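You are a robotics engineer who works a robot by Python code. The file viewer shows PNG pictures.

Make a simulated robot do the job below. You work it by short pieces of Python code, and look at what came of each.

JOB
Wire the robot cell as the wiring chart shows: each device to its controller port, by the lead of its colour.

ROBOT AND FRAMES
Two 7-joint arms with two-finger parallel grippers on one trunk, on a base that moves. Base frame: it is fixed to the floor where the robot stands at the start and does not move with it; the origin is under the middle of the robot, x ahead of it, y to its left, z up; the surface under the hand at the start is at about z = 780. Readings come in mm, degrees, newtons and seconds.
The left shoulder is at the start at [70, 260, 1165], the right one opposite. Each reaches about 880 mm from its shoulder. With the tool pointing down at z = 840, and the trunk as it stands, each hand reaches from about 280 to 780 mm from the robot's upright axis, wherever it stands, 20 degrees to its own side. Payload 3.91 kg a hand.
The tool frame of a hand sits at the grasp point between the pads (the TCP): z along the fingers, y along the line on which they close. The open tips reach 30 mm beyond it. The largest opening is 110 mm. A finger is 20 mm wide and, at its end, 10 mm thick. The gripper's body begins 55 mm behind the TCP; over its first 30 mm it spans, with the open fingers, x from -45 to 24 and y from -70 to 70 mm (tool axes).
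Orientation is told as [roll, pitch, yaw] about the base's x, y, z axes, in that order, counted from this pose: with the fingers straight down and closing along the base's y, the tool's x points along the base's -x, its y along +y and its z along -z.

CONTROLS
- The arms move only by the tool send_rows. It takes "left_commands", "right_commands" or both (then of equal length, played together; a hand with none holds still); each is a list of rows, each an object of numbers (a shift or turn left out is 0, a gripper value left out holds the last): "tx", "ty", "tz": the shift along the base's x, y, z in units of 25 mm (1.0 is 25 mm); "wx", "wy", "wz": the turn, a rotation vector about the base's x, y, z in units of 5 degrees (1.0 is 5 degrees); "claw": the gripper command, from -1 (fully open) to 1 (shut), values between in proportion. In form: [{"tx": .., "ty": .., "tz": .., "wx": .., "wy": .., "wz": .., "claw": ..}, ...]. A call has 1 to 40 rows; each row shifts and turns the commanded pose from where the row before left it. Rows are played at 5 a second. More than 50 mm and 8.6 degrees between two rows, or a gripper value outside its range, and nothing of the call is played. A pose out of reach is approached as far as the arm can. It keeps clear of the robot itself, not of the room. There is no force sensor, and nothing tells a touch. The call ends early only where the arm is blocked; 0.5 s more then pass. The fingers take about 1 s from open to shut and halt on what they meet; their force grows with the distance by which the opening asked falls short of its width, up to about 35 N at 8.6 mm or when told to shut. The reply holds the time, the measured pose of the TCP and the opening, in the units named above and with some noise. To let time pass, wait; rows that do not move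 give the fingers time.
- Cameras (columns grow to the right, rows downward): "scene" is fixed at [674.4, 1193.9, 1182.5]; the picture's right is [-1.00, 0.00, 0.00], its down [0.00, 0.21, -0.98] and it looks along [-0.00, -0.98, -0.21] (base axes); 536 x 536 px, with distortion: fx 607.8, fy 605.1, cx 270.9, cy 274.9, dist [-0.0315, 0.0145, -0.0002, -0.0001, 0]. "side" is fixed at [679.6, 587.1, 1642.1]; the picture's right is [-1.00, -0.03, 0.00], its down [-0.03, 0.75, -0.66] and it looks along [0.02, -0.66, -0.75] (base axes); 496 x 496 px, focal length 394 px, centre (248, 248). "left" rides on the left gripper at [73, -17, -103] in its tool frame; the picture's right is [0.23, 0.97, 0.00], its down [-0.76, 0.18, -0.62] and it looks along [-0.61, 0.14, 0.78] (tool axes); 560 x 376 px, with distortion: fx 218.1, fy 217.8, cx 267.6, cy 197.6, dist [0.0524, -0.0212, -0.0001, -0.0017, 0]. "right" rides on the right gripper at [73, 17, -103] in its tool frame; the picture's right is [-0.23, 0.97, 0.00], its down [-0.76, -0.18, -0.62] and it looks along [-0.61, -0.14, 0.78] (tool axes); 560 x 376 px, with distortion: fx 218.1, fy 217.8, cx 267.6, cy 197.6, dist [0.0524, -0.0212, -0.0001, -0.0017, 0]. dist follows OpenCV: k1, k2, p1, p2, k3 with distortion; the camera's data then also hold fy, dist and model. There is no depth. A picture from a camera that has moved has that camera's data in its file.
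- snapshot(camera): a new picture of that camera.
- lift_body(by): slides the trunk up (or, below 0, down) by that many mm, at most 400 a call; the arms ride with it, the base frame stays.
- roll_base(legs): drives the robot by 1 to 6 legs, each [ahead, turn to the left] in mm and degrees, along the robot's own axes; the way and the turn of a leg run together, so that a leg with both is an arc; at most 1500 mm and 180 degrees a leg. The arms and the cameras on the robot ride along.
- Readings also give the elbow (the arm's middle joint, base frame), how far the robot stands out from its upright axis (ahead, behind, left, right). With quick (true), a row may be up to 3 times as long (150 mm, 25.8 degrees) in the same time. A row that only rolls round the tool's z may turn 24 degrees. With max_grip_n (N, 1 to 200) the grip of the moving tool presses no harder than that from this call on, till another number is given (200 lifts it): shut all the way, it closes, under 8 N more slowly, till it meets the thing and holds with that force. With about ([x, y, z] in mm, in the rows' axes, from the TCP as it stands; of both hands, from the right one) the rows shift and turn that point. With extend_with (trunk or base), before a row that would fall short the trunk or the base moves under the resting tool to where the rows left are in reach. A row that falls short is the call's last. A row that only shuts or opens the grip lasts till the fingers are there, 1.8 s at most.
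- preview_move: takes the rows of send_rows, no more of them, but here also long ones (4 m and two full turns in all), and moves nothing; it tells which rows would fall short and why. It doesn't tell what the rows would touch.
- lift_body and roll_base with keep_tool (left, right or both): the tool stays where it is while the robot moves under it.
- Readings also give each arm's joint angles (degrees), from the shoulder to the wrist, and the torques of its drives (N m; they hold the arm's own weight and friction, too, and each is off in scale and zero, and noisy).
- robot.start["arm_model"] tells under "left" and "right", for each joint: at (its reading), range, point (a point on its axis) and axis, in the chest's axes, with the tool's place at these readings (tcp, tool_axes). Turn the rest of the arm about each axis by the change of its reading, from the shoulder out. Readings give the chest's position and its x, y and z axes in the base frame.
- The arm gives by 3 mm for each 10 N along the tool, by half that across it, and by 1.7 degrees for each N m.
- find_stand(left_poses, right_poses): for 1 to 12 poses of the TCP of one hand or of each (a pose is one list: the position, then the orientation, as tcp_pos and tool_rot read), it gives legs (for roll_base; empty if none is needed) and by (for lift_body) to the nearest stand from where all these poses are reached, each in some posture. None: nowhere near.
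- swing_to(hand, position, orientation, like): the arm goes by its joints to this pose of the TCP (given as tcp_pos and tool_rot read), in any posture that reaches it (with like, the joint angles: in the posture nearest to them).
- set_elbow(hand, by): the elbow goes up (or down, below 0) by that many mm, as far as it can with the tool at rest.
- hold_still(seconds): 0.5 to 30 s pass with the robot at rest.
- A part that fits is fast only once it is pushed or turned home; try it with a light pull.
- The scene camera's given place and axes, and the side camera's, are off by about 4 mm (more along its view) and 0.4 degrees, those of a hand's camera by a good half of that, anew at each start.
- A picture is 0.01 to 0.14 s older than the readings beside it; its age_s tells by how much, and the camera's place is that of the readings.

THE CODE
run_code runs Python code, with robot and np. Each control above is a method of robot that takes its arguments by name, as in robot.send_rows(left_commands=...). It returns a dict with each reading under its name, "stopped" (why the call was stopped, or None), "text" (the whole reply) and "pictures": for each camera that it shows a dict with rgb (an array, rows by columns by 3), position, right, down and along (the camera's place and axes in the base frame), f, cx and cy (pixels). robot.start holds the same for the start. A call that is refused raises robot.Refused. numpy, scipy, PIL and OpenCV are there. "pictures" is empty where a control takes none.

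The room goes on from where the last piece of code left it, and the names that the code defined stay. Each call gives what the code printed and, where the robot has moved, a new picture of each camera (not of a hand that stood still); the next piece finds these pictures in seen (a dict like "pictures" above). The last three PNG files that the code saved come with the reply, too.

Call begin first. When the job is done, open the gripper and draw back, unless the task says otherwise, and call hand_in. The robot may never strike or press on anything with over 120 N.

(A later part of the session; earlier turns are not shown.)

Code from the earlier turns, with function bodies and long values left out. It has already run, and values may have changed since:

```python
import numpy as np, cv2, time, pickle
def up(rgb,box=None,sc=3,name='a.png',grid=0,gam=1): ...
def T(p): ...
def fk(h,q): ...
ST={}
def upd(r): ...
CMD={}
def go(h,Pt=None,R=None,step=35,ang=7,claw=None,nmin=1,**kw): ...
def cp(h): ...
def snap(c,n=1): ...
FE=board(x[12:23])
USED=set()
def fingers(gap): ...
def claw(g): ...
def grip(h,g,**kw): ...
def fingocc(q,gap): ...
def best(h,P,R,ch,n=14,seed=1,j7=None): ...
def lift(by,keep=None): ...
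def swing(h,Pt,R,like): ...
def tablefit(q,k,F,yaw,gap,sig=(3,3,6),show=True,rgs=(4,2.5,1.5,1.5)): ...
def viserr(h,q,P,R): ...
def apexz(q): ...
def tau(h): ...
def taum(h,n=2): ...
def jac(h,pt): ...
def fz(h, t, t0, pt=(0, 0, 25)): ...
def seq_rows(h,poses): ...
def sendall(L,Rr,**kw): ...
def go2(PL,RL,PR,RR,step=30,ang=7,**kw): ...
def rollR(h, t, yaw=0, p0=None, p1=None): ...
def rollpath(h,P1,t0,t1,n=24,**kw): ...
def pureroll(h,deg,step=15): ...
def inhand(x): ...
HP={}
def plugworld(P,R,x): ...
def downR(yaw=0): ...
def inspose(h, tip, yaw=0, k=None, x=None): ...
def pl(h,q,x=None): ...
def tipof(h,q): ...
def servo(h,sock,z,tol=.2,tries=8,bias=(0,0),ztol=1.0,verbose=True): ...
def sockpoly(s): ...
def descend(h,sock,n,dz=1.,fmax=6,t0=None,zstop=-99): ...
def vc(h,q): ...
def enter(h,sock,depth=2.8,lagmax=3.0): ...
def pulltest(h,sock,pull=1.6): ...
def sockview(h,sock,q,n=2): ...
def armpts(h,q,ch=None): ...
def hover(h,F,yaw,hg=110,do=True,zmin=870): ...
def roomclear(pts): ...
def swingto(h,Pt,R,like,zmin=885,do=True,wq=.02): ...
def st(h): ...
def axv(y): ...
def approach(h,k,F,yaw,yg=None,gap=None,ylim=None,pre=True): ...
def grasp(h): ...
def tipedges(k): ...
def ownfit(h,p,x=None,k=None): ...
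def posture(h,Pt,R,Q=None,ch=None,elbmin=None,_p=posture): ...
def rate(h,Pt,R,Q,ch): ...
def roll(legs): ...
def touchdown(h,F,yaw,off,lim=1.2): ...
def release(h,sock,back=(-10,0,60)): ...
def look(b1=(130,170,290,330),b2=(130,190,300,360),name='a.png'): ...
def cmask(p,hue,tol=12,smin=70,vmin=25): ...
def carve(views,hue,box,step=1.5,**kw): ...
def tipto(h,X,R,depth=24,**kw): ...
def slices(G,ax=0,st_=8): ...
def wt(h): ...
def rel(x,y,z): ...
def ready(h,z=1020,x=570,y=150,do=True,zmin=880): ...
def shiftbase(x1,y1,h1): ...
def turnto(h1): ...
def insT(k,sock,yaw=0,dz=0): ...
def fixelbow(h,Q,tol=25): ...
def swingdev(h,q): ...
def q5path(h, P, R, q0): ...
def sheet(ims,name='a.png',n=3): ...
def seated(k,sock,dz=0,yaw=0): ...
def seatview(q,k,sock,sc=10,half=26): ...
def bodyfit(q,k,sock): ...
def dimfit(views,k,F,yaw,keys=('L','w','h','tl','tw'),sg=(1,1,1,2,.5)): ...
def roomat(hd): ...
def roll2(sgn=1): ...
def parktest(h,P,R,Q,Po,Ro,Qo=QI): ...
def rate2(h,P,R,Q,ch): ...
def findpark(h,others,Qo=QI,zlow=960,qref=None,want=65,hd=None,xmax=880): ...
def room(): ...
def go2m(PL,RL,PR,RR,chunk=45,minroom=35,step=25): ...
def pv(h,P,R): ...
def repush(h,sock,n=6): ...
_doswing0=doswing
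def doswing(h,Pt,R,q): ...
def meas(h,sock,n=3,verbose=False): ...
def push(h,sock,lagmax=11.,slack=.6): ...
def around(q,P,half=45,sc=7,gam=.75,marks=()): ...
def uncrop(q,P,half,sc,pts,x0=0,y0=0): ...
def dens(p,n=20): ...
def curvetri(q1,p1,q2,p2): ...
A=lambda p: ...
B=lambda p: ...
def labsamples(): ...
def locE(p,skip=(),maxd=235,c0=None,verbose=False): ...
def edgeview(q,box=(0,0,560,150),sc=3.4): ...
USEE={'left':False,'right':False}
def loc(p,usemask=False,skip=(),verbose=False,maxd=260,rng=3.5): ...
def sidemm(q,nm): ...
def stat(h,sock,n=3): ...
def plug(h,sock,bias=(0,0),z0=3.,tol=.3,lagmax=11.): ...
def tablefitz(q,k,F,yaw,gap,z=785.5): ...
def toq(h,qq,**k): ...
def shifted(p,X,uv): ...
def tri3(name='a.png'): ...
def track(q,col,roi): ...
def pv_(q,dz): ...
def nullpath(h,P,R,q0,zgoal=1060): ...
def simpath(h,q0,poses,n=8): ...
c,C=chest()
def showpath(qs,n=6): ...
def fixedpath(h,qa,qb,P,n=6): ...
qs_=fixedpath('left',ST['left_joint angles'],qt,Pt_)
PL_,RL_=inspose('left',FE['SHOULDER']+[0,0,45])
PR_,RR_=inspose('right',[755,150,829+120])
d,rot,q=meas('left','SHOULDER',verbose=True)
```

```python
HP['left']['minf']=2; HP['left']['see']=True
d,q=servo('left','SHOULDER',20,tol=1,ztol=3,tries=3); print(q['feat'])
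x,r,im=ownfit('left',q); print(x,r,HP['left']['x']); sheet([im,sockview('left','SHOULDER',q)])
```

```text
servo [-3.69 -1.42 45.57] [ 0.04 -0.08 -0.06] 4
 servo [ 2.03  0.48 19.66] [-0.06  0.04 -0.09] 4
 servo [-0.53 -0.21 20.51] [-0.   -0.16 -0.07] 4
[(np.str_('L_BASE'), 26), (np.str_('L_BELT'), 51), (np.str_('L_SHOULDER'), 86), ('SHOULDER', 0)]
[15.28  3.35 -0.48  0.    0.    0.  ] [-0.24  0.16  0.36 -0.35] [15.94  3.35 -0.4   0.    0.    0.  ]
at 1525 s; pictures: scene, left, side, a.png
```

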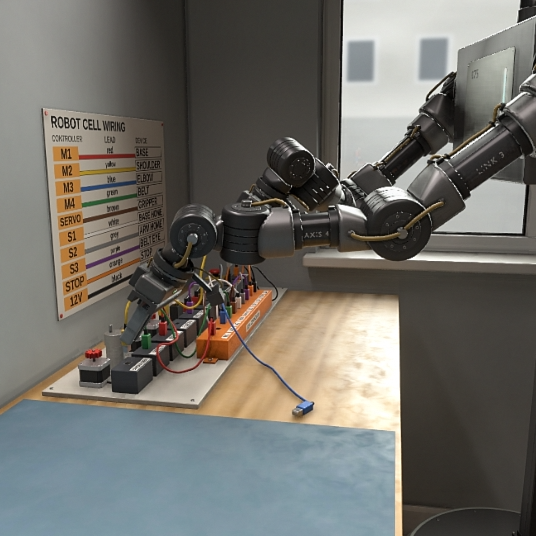

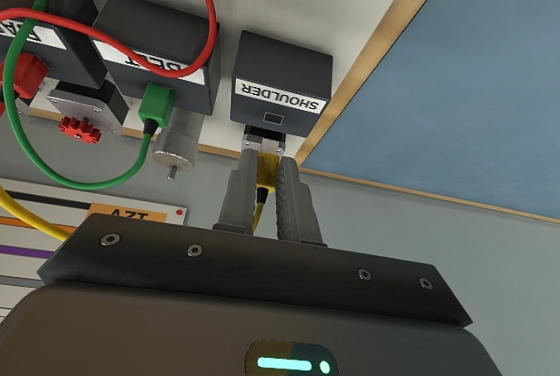

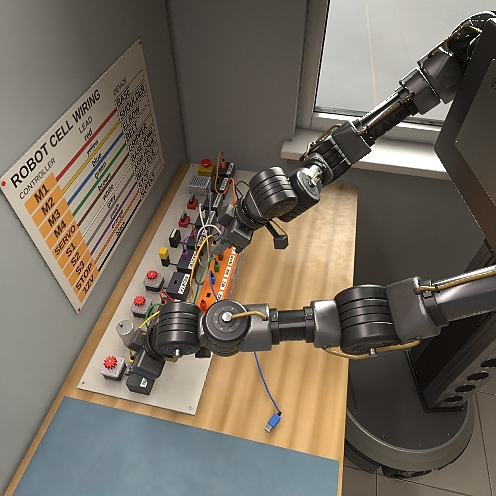

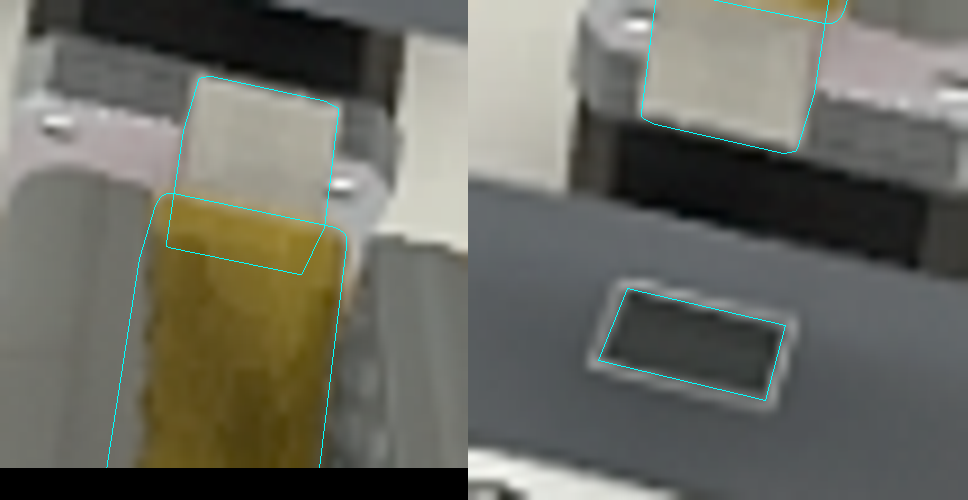

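```python
HP['left']['x'][0]=15.5; HP['left']['see']=False
ok=plug('left','SHOULDER'); st('left')
```

```text
servo [-0.14 -0.12  9.56] [-0.06 -0.05 -0.09] 3
 servo [ 0.3  -0.46  2.53] [-0.05 -0.14 -0.1 ] 3
 servo [ 0.11 -0.45  2.86] [-0.05 -0.15 -0.11] 3
 servo [-0.95  0.33  2.45] [-0.01 -0.05 -0.04] 3
 servo [ 0.54 -0.34  2.75] [-0.03 -0.03 -0.09] 3
 servo [0.66 0.82 3.16] [-0.02 -0.11 -0.06] 3
 servo [ 0.08 -0.14  3.11] [ 0.01 -0.08 -0.04] 3
 enter (-0.5 -0.5 2.0|-0.1) (-0.1 -0.6 0.3|-0.8) (-0.8 -0.3 0.4|0.3) (-0.4 -0.5 -0.6|0.3) (-0.4 -0.3 -1.4|0.4) (-0.4 -0.2 -1.7|1.2) (-0.5 -0.2 -2.5|1.3) (-0.5 -0.2 -2.8|2.0)
 push (-0.3 -0.1 -5.1|1.2 n3) (-0.3 -0.1 -5.2|2.6 n3) (-0.3 -0.2 -6.1|3.3 n3) (-0.3 -0.2 -6.5|4.4 n3) (-0.3 -0.2 -6.9|5.4 n3) (-0.4 -0.2 -7.2|6.6 n3) (-0.4 -0.2 -7.8|7.6 n3) (-0.4 0.1 -11.1|5.7 n3) (-0.3 0.1 -12.0|6.3 n3) (-0.3 0.1 -12.0|7.8 n3)
 pull: depth 12.03 12.06 12.06  force -3.7 [ -0.31   0.06 -12.06]
SHOULDER seated 14.5
left cmd [841. 404. 863.] q [ 47.  -6.   6.  41.  -0. -56. -17.] elb [ 438.  332. 1068.] grip 14.5 ch 1303 room 143 arms 91
at 1539 s; pictures: scene, left, side, a.png
```

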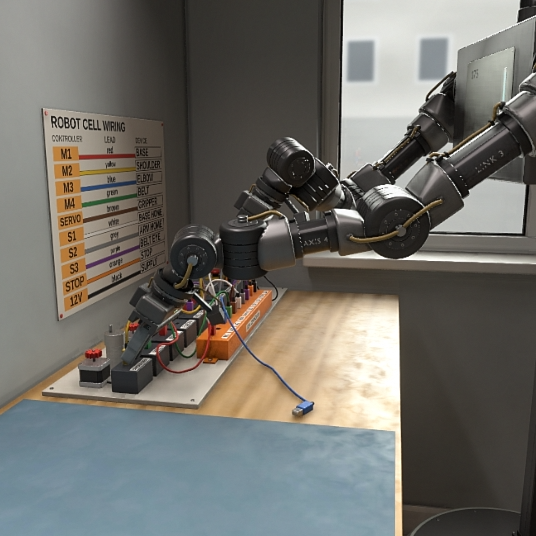

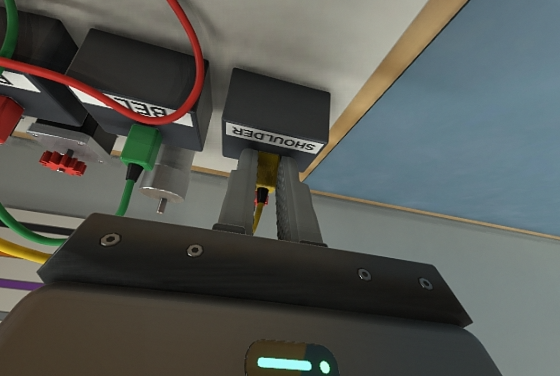

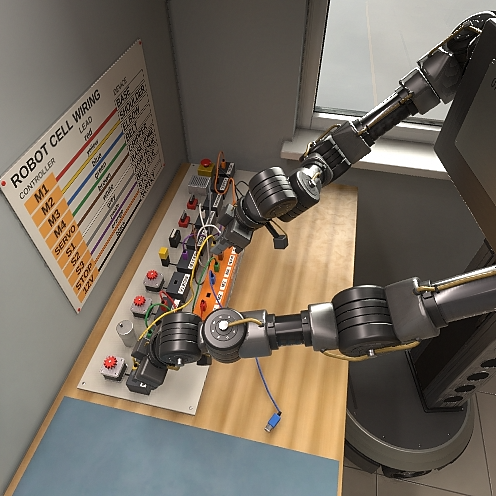

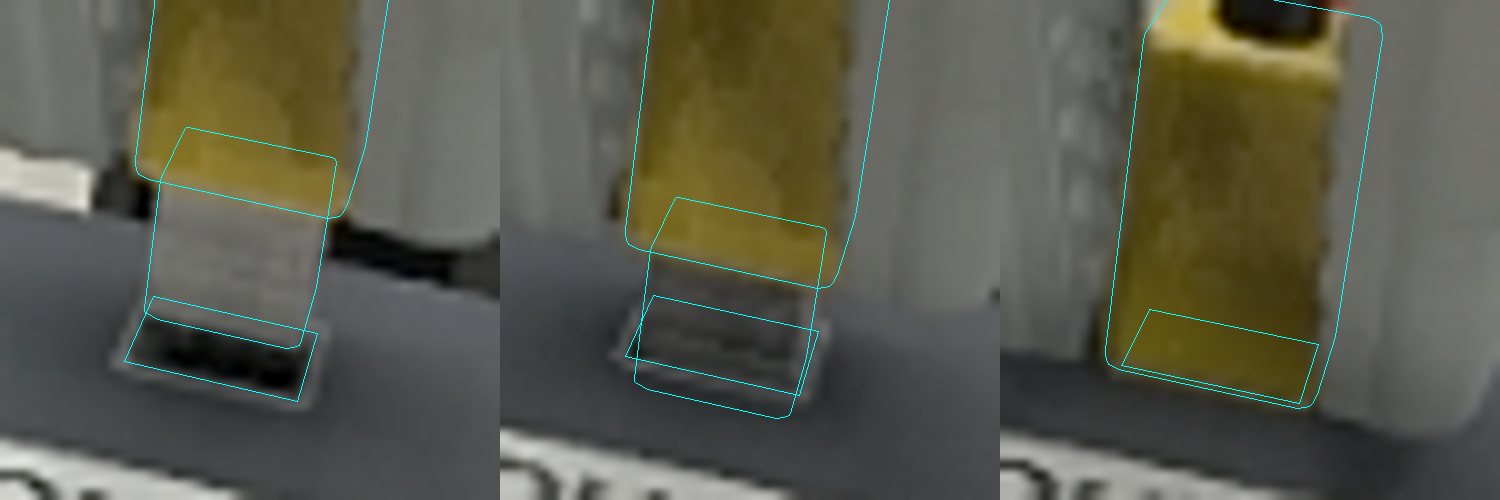

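```python
h='left'; grip(h,24); USED.add('SHOULDER'); zt=T(CMD[h][1][:,2]); go(h,cp(h)-zt*25,step=8); go(h,cp(h)-zt*15+[-20,5,0],step=8)
q=loc(snap(h,3)); sheet([seatview(q,'M','SHOULDER'),seatview(q,'M','BELT')],'b.png')
go(h,cp(h)+[-30,40,40],step=15); st(h)
look((100,230,280,410),(90,230,270,410))
```

```text
left cmd [769. 449. 936.] q [ 37.  -6.  13.  75.  -6. -80. -20.] elb [ 391.  325. 1018.] grip 23.9 ch 1303 room 214 arms 121
at 1544 s; pictures: scene, left, side, b.png, a.png
```

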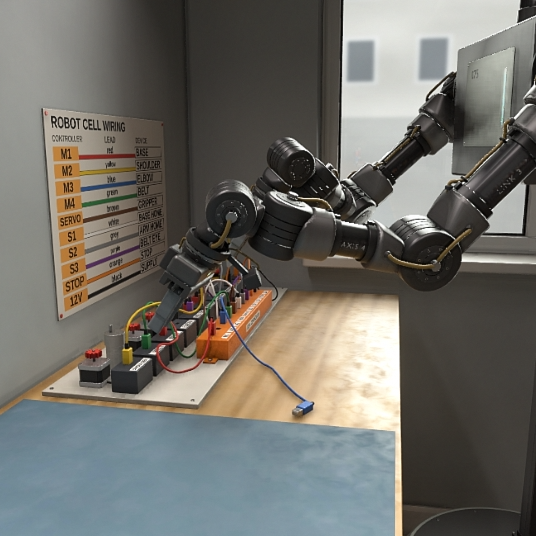

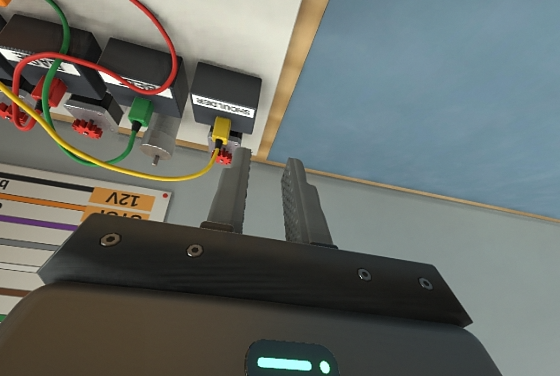

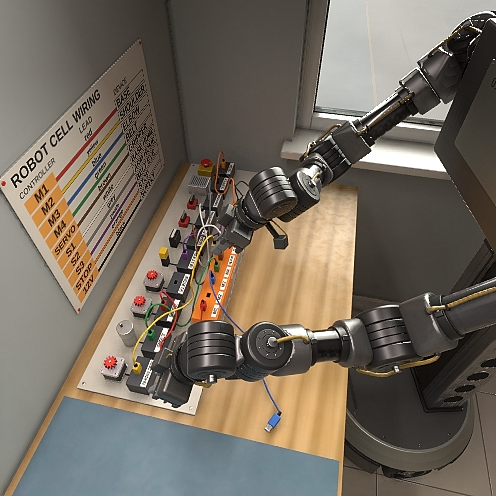

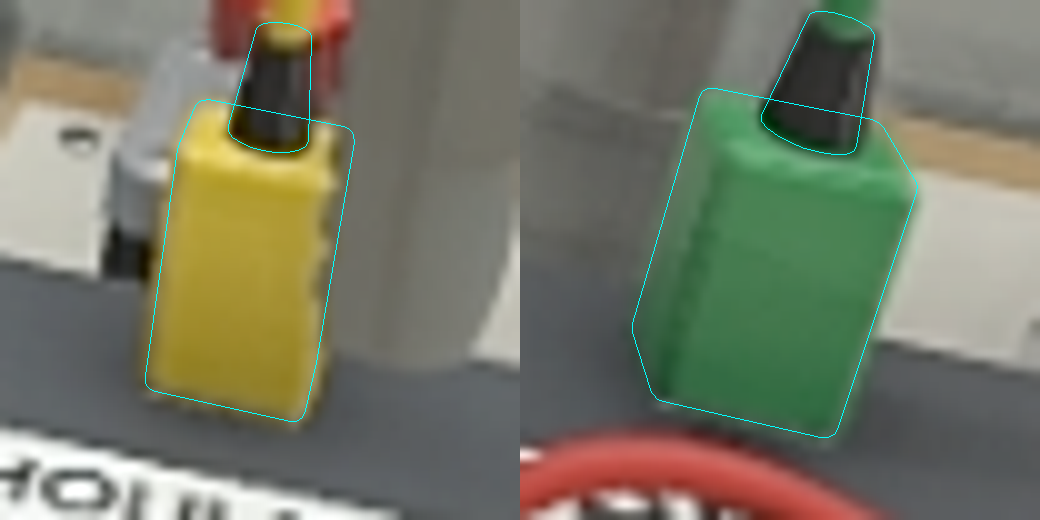

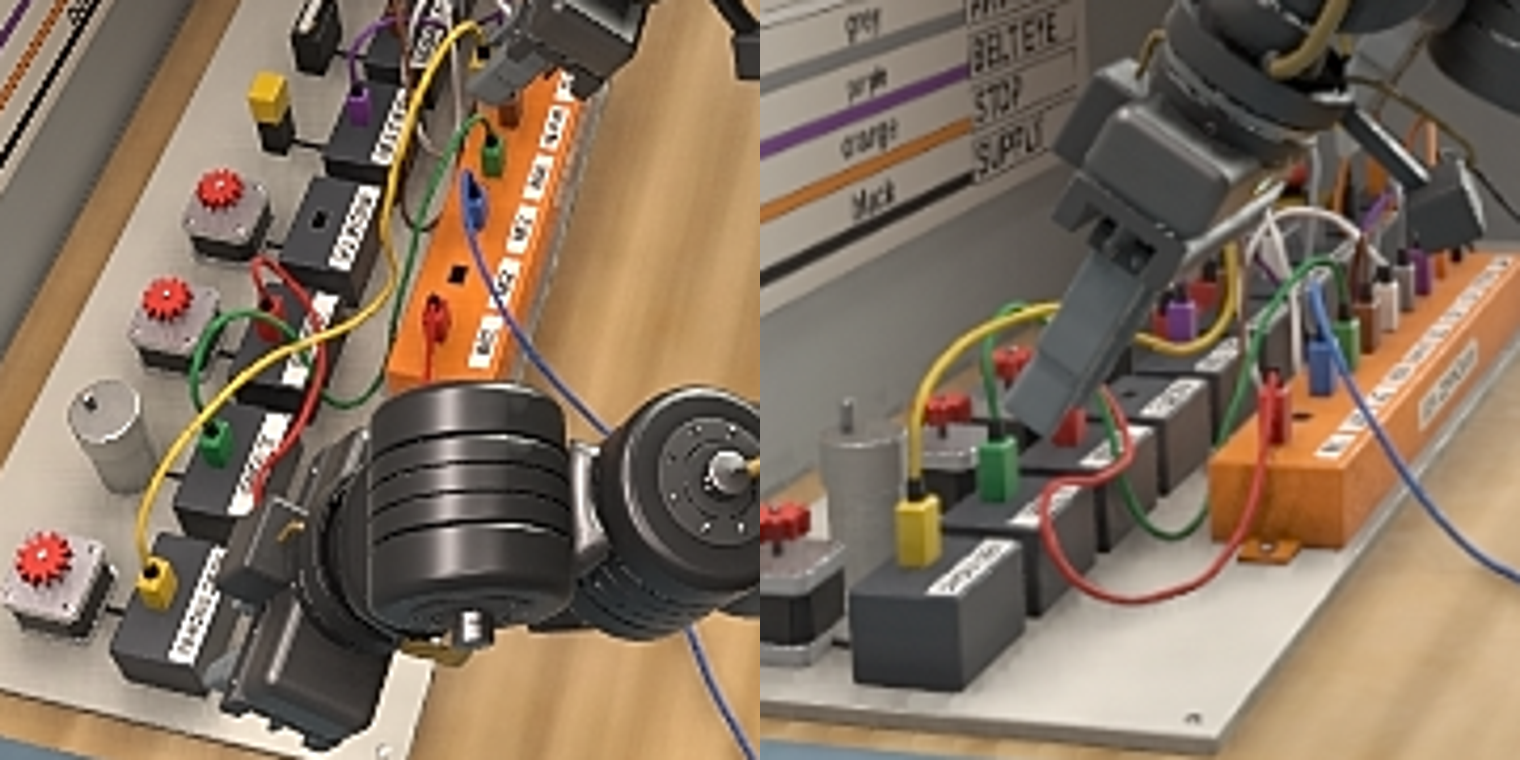

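```python
USEE['left']=False; go('left',cp('left')+[-20,40,60],step=20)
USEE['right']=True
for tp in ([783,185,829+100],[784,187,829+55]):
    P,R=inspose('right',tp); go('right',P,R,step=10)
d,rot,q=meas('right','M2',verbose=True); print(d,rot,q['ng']); st('right')
def tri4(cs=(175,260,245,330),cc=(175,270,245,340),h='right',ch=(170,50,350,230),name='a.png'):
    qs=snap('side',4); qc=snap('scene',4); ql=snap(h,3)
    sheet([np.array(up(qs['rgb'],cs,9,None,gam=.7)),np.array(up(qc['rgb'],cc,9,None,gam=.7)),np.array(up(ql['rgb'],ch,3.5,None,gam=.7))],name)
tri4()
```

```text
locE [-0.08  0.28 -0.44  0.   -0.01 -0.01  0.29] {np.str_('L_M1'): 2, np.str_('L_M2'): 24, np.str_('L_M3'): 42, np.str_('L_M4'): 35, np.str_('L_SERVO'): 40} [] rms 0.12 inl 0.99
[12.59  3.18 56.27] [-0.15 -0.06 -0.05] 4
right cmd [763. 187. 933.] q [ 42.  -6. -55.  72.  26. -89.  41.] elb [ 515.  -78. 1040.] grip 15.1 ch 1303 room 221 arms 122
at 1548 s; pictures: scene, right, left, side, a.png
```

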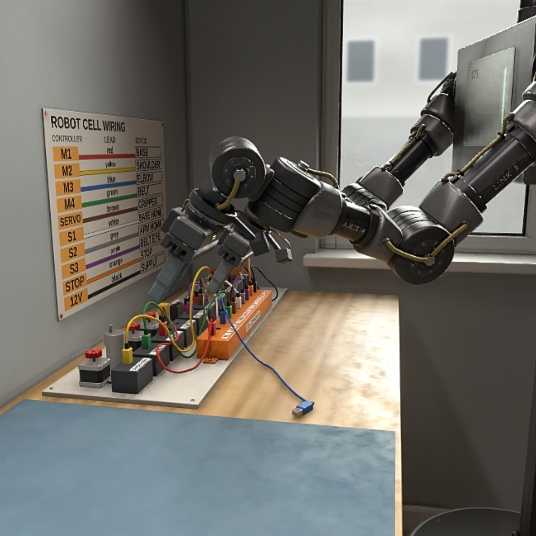

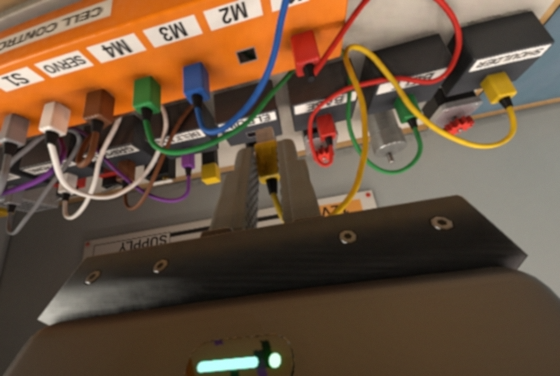

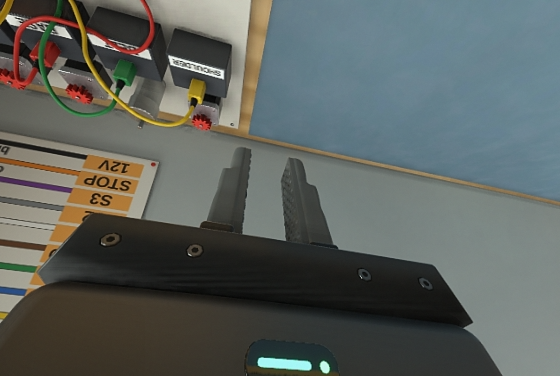

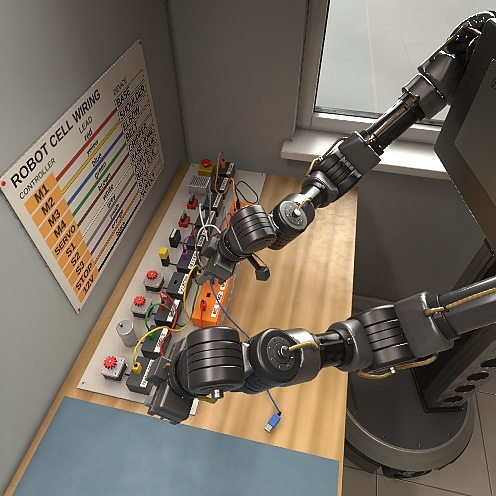

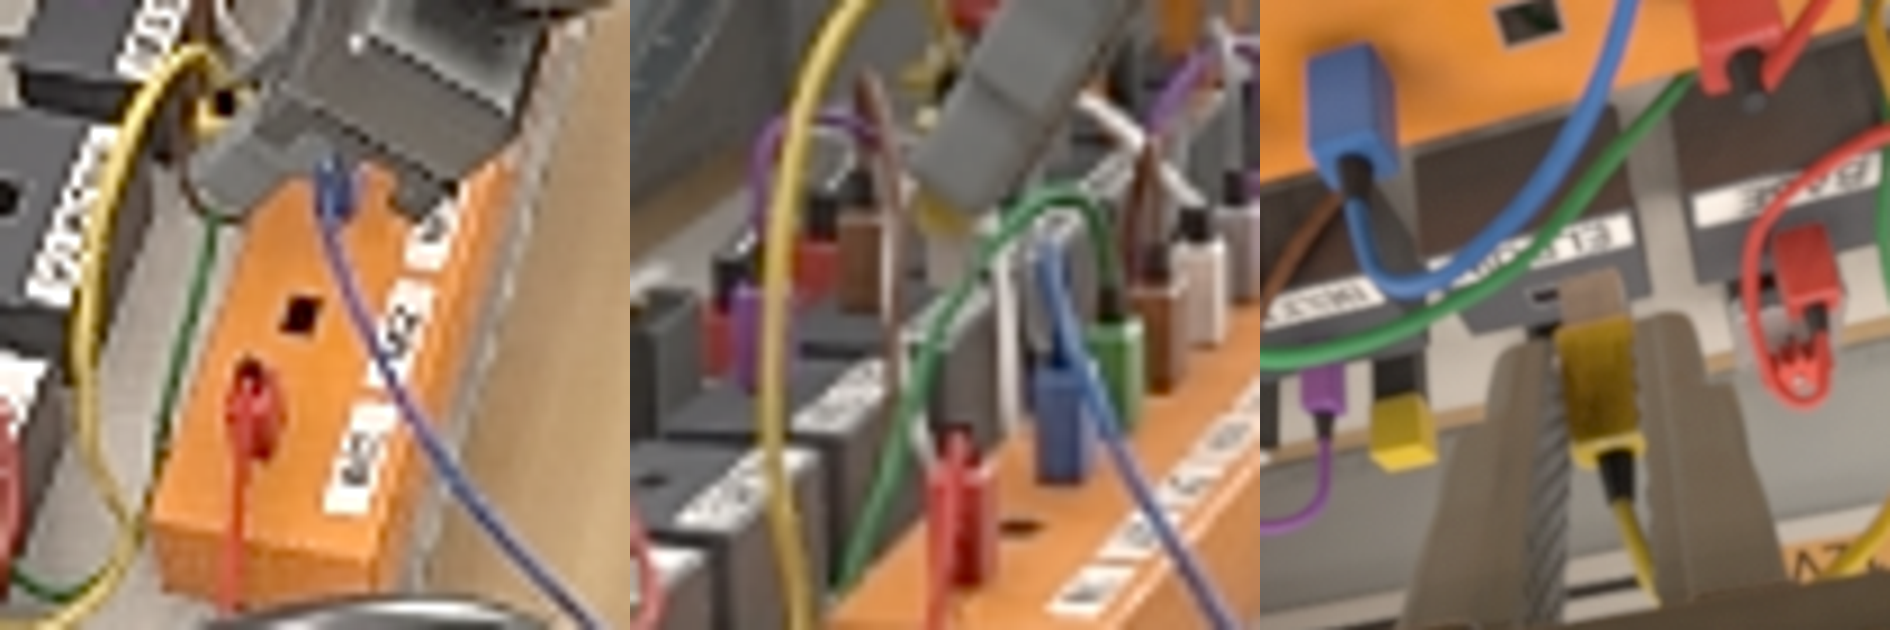

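```python
import inspect
import glob,re,os
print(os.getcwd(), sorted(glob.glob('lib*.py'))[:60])
def src(fn):
    best=None
    fs=sorted(glob.glob('lib*.py'),key=lambda s:int(re.findall(r'\d+',s)[0]))
    for f in fs:
        t=open(f).read()
        m=re.search(r'^def '+fn+r'\(.*?(?=^\S|\Z)',t,flags=re.S|re.M)
        m=None
        L=t.split('\n')
        for i,l in enumerate(L):
            if l.startswith('def '+fn+'('):
                j=i+1
                while j<len(L) and (L[j].startswith(' ') or L[j]==''): j+=1
                best=(f,'\n'.join(L[i:j]))
    return best
for f in ['servo','plug','ownfit','sockview','go','enter','push','pulltest','meas','seatview','grip']:
    b=src(f); print('#',b[0] if b else None); print(b[1] if b else f+' not found')
```

```text
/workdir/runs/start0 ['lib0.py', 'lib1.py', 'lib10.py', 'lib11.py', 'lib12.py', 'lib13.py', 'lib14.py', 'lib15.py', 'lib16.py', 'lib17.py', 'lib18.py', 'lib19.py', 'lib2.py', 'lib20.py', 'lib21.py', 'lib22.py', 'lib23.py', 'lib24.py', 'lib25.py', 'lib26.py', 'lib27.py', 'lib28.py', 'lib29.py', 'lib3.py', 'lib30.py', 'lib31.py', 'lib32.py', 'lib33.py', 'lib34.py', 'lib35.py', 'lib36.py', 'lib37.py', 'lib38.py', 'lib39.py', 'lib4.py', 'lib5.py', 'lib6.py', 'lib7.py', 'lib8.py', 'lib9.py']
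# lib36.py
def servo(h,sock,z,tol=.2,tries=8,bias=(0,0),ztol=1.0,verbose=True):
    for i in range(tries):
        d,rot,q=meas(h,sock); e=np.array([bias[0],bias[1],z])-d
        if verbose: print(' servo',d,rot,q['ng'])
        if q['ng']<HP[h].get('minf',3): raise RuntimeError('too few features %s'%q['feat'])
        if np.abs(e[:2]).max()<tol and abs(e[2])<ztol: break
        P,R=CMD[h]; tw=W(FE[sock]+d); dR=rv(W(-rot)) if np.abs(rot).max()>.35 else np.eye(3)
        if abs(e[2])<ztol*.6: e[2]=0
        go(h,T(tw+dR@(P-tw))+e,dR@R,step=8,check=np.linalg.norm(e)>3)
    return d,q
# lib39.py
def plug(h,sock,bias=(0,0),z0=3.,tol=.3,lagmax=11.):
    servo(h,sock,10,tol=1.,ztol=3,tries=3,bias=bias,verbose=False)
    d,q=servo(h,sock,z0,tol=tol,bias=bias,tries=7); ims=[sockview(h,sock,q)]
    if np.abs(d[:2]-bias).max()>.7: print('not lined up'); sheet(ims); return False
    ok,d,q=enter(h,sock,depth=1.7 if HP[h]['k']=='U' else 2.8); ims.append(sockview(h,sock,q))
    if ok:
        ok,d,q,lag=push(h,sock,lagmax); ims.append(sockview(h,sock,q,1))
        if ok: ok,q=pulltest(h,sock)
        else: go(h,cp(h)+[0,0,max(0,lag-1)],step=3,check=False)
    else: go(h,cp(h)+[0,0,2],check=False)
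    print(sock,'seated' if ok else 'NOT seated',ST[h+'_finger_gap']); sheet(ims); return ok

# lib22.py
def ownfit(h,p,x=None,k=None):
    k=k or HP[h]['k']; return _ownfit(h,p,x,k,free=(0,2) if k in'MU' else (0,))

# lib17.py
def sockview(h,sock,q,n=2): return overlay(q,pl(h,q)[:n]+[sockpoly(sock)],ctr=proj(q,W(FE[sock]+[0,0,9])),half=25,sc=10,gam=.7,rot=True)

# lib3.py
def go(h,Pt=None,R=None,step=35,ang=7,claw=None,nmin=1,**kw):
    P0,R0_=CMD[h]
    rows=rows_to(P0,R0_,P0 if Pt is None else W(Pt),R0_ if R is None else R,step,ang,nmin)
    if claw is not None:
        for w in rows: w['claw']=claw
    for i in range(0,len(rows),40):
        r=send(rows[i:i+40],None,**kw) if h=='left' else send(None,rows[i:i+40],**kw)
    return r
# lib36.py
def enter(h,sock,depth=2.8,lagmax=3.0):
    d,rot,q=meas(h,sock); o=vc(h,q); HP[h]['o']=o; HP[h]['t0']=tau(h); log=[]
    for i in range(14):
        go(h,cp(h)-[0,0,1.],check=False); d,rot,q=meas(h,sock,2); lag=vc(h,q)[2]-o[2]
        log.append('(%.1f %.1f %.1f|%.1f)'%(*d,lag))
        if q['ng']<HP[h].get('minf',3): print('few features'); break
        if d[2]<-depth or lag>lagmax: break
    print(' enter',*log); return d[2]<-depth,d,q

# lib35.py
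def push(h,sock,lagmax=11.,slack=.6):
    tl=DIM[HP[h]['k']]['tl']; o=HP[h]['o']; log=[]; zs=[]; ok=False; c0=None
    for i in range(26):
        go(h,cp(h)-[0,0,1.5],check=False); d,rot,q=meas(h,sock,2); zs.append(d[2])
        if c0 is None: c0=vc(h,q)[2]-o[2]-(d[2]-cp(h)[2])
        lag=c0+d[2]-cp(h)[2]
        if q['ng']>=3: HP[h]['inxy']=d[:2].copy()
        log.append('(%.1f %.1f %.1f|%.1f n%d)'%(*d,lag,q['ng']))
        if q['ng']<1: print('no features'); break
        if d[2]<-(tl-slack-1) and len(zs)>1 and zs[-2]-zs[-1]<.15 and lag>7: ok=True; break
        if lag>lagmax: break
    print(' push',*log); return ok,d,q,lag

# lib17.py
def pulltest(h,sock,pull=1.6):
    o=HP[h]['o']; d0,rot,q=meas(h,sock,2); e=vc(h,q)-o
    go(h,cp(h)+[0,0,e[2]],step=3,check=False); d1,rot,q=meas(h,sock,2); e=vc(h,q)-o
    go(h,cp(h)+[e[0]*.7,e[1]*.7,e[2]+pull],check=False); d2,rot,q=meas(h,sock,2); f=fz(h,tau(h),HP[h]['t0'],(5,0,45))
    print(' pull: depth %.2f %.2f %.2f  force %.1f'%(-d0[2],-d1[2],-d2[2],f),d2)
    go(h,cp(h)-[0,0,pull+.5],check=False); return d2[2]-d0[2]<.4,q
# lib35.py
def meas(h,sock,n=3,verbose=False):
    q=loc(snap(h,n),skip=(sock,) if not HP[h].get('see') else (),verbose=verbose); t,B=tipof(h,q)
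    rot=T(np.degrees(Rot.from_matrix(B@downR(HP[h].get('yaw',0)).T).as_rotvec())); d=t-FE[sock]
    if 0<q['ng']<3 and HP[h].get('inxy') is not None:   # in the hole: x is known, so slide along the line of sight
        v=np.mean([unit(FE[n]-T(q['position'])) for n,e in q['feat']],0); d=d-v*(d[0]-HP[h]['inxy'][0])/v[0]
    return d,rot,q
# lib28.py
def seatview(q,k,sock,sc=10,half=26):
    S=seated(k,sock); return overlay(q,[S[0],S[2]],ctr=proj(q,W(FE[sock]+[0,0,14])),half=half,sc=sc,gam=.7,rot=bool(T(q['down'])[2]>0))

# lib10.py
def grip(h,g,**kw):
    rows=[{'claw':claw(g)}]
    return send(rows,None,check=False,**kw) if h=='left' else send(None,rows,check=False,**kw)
at 1548 s; pictures: none, as the robot has not moved
```

```python
h='right'
print(st(h))
d,rot,q=meas(h,'M2'); print(d,rot,q['ng'],q['feat'])
look(name='a.png')
from PIL import Image
im=np.array(up(q['rgb'],(0,0,560,376),2.4,None,gam=.7))
Image.fromarray(im[::-1,::-1]).save('b.png')
print(HP[h])
```

```text
right cmd [763. 187. 933.] q [ 42.  -6. -55.  72.  26. -89.  41.] elb [ 515.  -78. 1040.] grip 15.1 ch 1303 room 221 arms 122
None
[12.59  3.17 56.24] [-0.14 -0.06 -0.04] 4 [(np.str_('L_M2'), 25), (np.str_('L_M3'), 37), (np.str_('L_M4'), 35), (np.str_('L_SERVO'), 41)]
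{'k': 'M', 'x': array([17.25,  3.35,  0.2 ,  0.  ,  0.  ,  0.  ]), 'q1': {'position': array([ 573.18, -168.81,  915.91]), 'right': array([-0.76, -0.62, -0.19]), 'down': array([-0.56,  0.78, -0.3 ]), 'along': array([ 0.33, -0.12, -0.94]), 'f': 218.1, 'cx': 267.6, 'cy': 197.6, 'fy': 217.8, 'dist': array([ 0.05, -0.02, -0.  , -0.  ,  0.  ]), 'model': 'radial', 'age_s': 0.053, 'rgb': array([[[144, 132, 120],
        [126, 114, 101],
        [108,  95,  84],
        ...,
        [145, 117,  87],
        [144, 116,  87],
        [144, 116,  87]],

       [[132, 120, 108],
        [115, 104,  92],
        [100,  89,  78],
        ...,
        [145, 116,  87],
        [145, 117,  87],
        [145, 117,  87]],

       [[105,  95,  84],
        [ 93,  83,  72],
        [ 88,  78,  68],
        ...,
        [144, 116,  86],
        [144, 116,  87],
        [145, 117,  87]],

       ...,

       [[193, 147,  97],
        [194, 148,  98],
        [192, 149, 101],
        ...,
        [161, 155, 145],
        [162, 157, 146],
        [162, 157, 146]],

       [[194, 148,  97],
        [193, 148,  99],
        [188, 146, 100],
        ...,
        [161, 156, 145],
        [162, 156, 145],
        [162, 157, 146]],

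       [[194, 148,  98],
        [192, 148,  99],
        [180, 140,  97],
        ...,
        [161, 155, 145],
        [162, 157, 147],
        [163, 157, 147]]], shape=(376, 560, 3), dtype=uint8), 'P': array([ 618.2, -190. ,  804.7]), 'R': array([[ 0.4 , -0.69,  0.61],
       [-0.37, -0.72, -0.58],
       [ 0.84,  0.  , -0.54]]), 'hand': 'right', 'cmd': (array([ 618.11, -190.43,  803.73]), array([[ 0.39, -0.69,  0.61],
       [-0.38, -0.72, -0.58],
       [ 0.84, -0.  , -0.54]])), 'q': [45.8, -3.5, -110.8, 66.7, 1.3, -91.3, -56.2], 'gap': 15.2, 'c': array([ 0.17, -0.39,  1.04,  0.01,  0.02, -0.  ]), 'feat': [('L_S2', 0.03), ('L_S3', 0.01), ('L_cSTOP', 0.03)], 'ng': 3, '_f': array([[[137.62, 125.67, 113.5 ],
        [123.68, 111.79,  99.28],
        [107.21,  94.91,  83.81],
        ...,
        [144.72, 116.64,  86.89],
        [144.3 , 116.27,  87.  ],
        [144.21, 116.21,  87.  ]],

       [[126.85, 115.23, 103.31],
        [114.06, 102.97,  91.1 ],
        [100.7 ,  89.73,  78.73],
        ...,
        [144.78, 116.17,  86.81],
        [144.81, 116.73,  86.99],
        [144.87, 116.87,  87.  ]],

       [[102.9 ,  92.79,  81.81],
        [ 94.65,  84.56,  73.74],
        [ 90.05,  80.13,  69.94],
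        ...,
        [144.11, 116.01,  86.18],
        [144.29, 116.29,  86.9 ],
        [144.83, 116.92,  87.  ]],

       ...,

       [[193.36, 147.38,  97.21],
        [193.59, 147.99,  98.18],
        [190.97, 147.93, 100.34],
        ...,
        [161.11, 155.29, 145.08],
        [161.81, 156.62, 145.71],
        [161.98, 156.87, 145.87]],

       [[193.7 , 147.92,  97.49],
        [192.51, 147.74,  98.8 ],
        [186.02, 144.42,  99.02],
        ...,
        [161.19, 155.83, 145.03],
        [161.9 , 156.25, 145.37],
        [162.08, 156.83, 145.94]],

       [[193.61, 148.  ,  98.04],
        [191.28, 147.28,  98.72],
        [179.85, 139.74,  96.47],
        ...,
        [161.13, 155.38, 145.17],
        [161.98, 156.64, 146.43],
        [162.62, 156.95, 146.74]]], shape=(376, 560, 3), dtype=float32)}, 'q2': {'position': array([ 574.22, -170.33,  938.11]), 'right': array([-0.77, -0.62, -0.18]), 'down': array([-0.55,  0.78, -0.3 ]), 'along': array([ 0.33, -0.12, -0.94]), 'f': 218.1, 'cx': 267.6, 'cy': 197.6, 'fy': 217.8, 'dist': array([ 0.05, -0.02, -0.  , -0.  ,  0.  ]), 'model': 'radial', 'age_s': 0.039, 'rgb': array([[[ 71,  31,  62],
        [ 68,  31,  57],
        [ 66,  32,  51],
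        ...,
        [ 93,  65,  37],
        [ 93,  65,  38],
        [ 93,  65,  36]],

       [[ 65,  29,  53],
        [ 65,  33,  51],
        [ 78,  49,  59],
        ...,
        [ 93,  66,  37],
        [ 93,  65,  37],
        [ 94,  66,  37]],

       [[ 62,  33,  46],
        [ 83,  57,  65],
        [117,  95,  95],
        ...,
        [ 94,  66,  37],
        [ 94,  65,  37],
        [ 93,  66,  37]],

       ...,

       [[194, 146,  93],
        [195, 148,  95],
        [194, 148,  98],
        ...,
        [166, 161, 150],
        [167, 161, 150],
        [167, 161, 151]],

       [[196, 147,  94],
        [195, 148,  97],
        [190, 146,  98],
        ...,
        [168, 162, 151],
        [168, 162, 151],
        [168, 162, 151]],

       [[195, 147,  95],
        [195, 148,  98],
        [183, 139,  95],
        ...,
        [167, 162, 150],
        [168, 162, 151],
        [168, 161, 151]]], shape=(376, 560, 3), dtype=uint8), 'P': array([ 618. , -191.1,  826.4]), 'R': array([[ 0.4 , -0.69,  0.6 ],
       [-0.37, -0.72, -0.58],
       [ 0.84,  0.01, -0.55]]), 'hand': 'right', 'cmd': (array([ 618.11, -190.43,  825.73]), array([[ 0.39, -0.69,  0.61],
       [-0.38, -0.72, -0.58],
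       [ 0.84, -0.  , -0.54]])), 'q': [47.2, -1.7, -108.7, 72.1, 0.2, -94.6, -57.4], 'gap': 15.2, 'c': array([-0.64, -0.46,  2.29,  0.01,  0.  , -0.03]), 'feat': [('L_S1', 0.02), ('L_S2', 0.02), ('L_S3', 0.02), ('L_cSTOP', 0.04), ('L_12V', 0.05)], 'ng': 5, '_f': array([[[ 69.22,  30.76,  59.15],
        [ 67.75,  31.8 ,  55.87],
        [ 69.13,  36.39,  53.21],
        ...,
        [ 93.  ,  65.27,  37.08],
        [ 93.02,  65.05,  37.54],
        [ 93.17,  65.17,  36.55]],

       [[ 65.74,  30.88,  53.21],
        [ 68.51,  36.55,  54.1 ],
        [ 81.64,  52.95,  62.81],
        ...,
        [ 93.11,  65.82,  37.01],
        [ 93.18,  65.19,  37.07],
        [ 93.64,  65.7 ,  36.94]],

       [[ 69.53,  41.17,  52.97],
        [ 87.27,  61.34,  68.85],
        [117.3 ,  94.9 ,  95.11],
        ...,
        [ 94.  ,  66.1 ,  37.1 ],
        [ 93.93,  65.4 ,  37.11],
        [ 93.47,  65.92,  37.11]],

       ...,

       [[194.25, 146.36,  93.43],
        [194.58, 147.5 ,  95.07],
        [192.59, 146.9 ,  97.27],
        ...,
        [166.19, 160.8 , 149.98],
        [166.92, 160.9 , 150.1 ],
        [167.08, 160.98, 150.7 ]],

       [[195.53, 147.13,  94.62],
        [194.5 , 147.61,  96.67],
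        [188.11, 144.13,  96.93],
        ...,
        [167.55, 161.71, 150.64],
        [167.87, 161.88, 150.89],
        [167.89, 161.81, 150.98]],

       [[195.16, 147.21,  95.43],
        [193.89, 147.09,  97.23],
        [182.63, 139.02,  94.64],
        ...,
        [167.33, 161.95, 150.33],
        [167.92, 161.92, 150.92],
        [168.  , 161.38, 151.  ]]], shape=(376, 560, 3), dtype=float32)}}
at 1548 s; pictures: a.png, b.png
```

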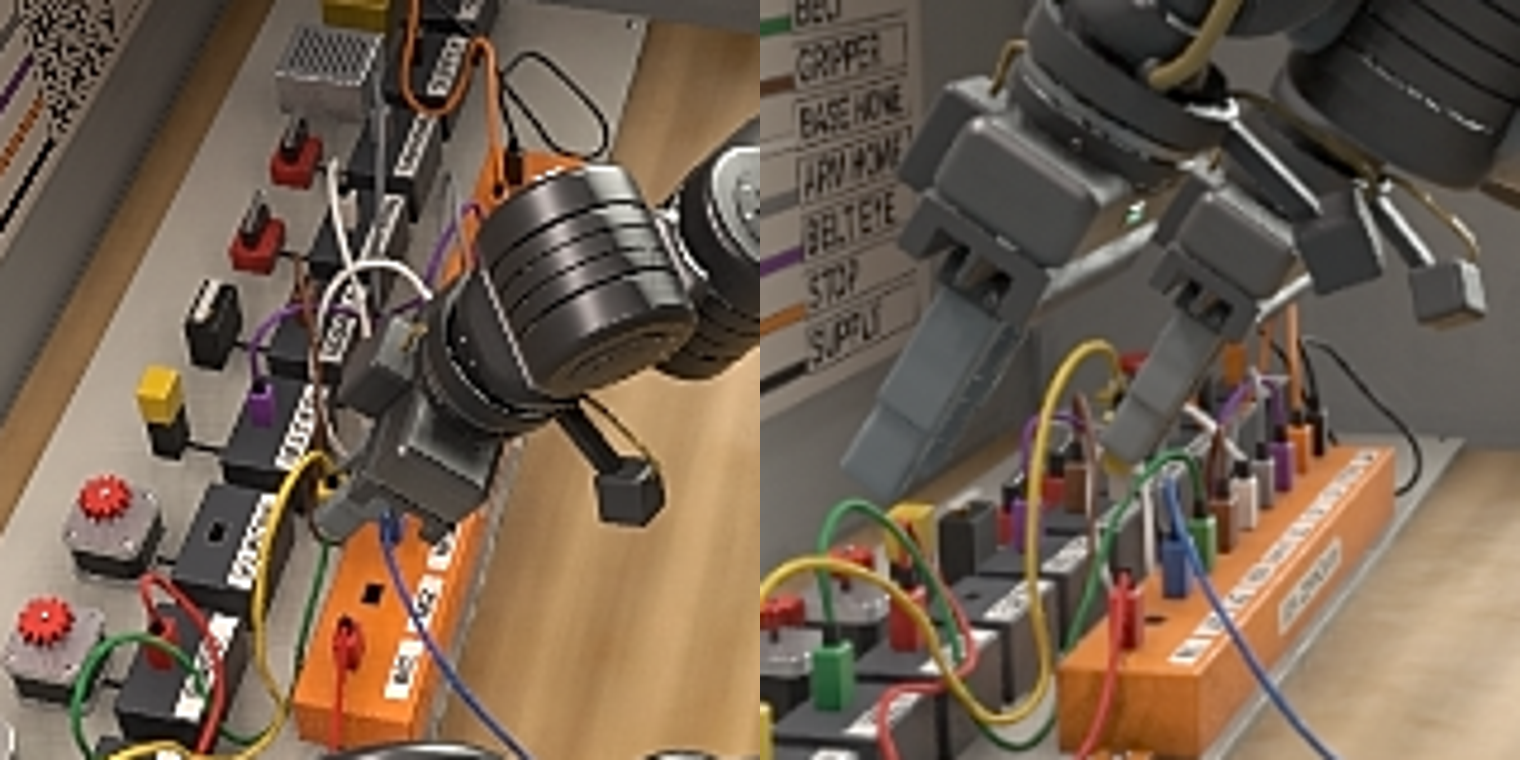

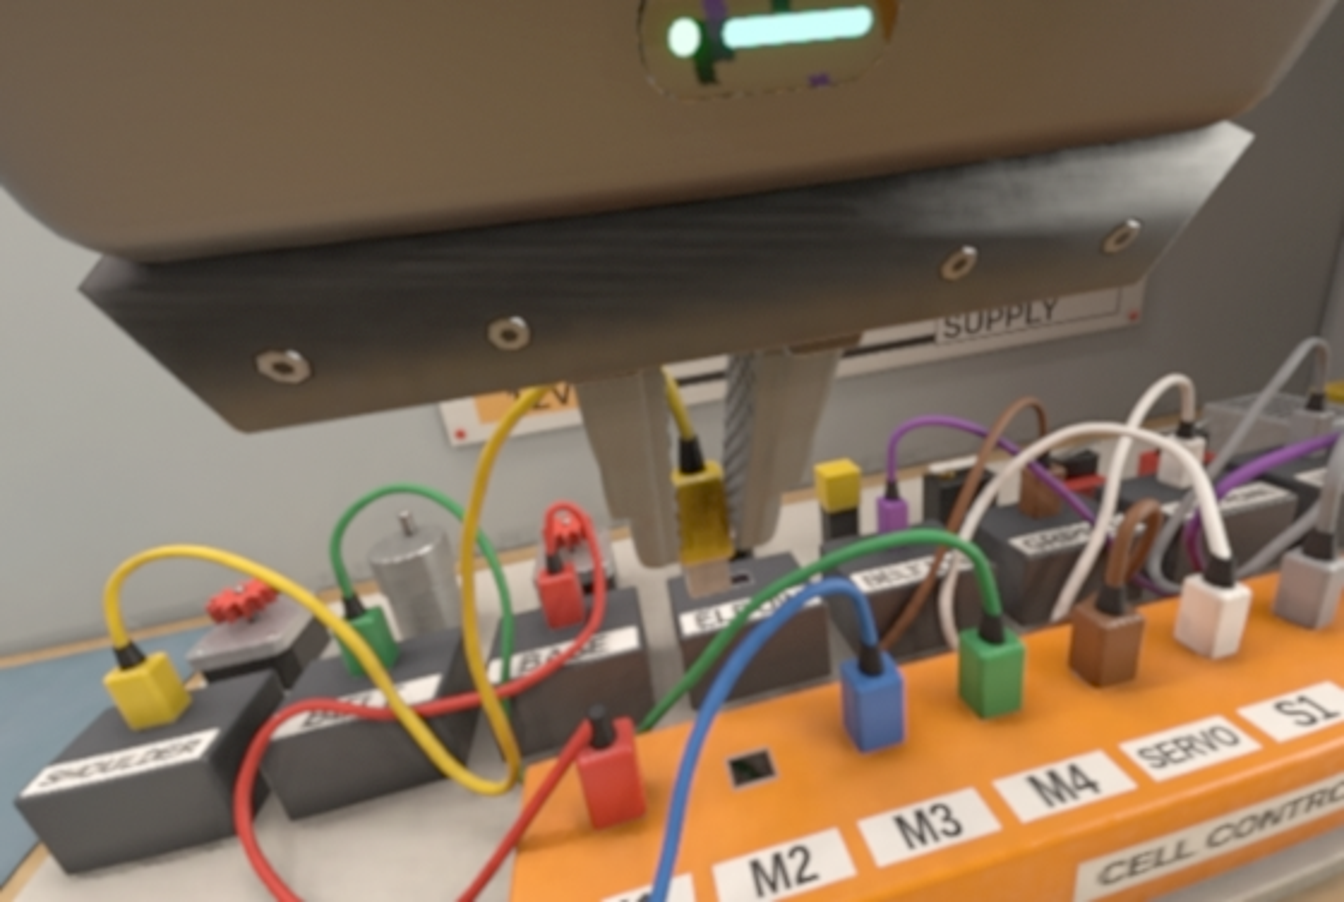

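```python
h='right'
go(h,cp(h)+[0,-2,-20],step=7)
d,rot,q=meas(h,'M2'); print(d,rot,q['ng'],q['feat'])
look(name='a.png')
im=np.array(up(q['rgb'],(120,40,400,260),5,None,gam=.7))
Image.fromarray(im[::-1,::-1]).save('b.png')
```

```text
[13.44  1.31 34.37] [-0.12 -0.1  -0.02] 5 [(np.str_('L_M1'), 15), (np.str_('L_M2'), 33), (np.str_('L_M3'), 32), (np.str_('L_M4'), 27), (np.str_('L_SERVO'), 31)]
at 1549 s; pictures: scene, right, side, a.png, b.png
```

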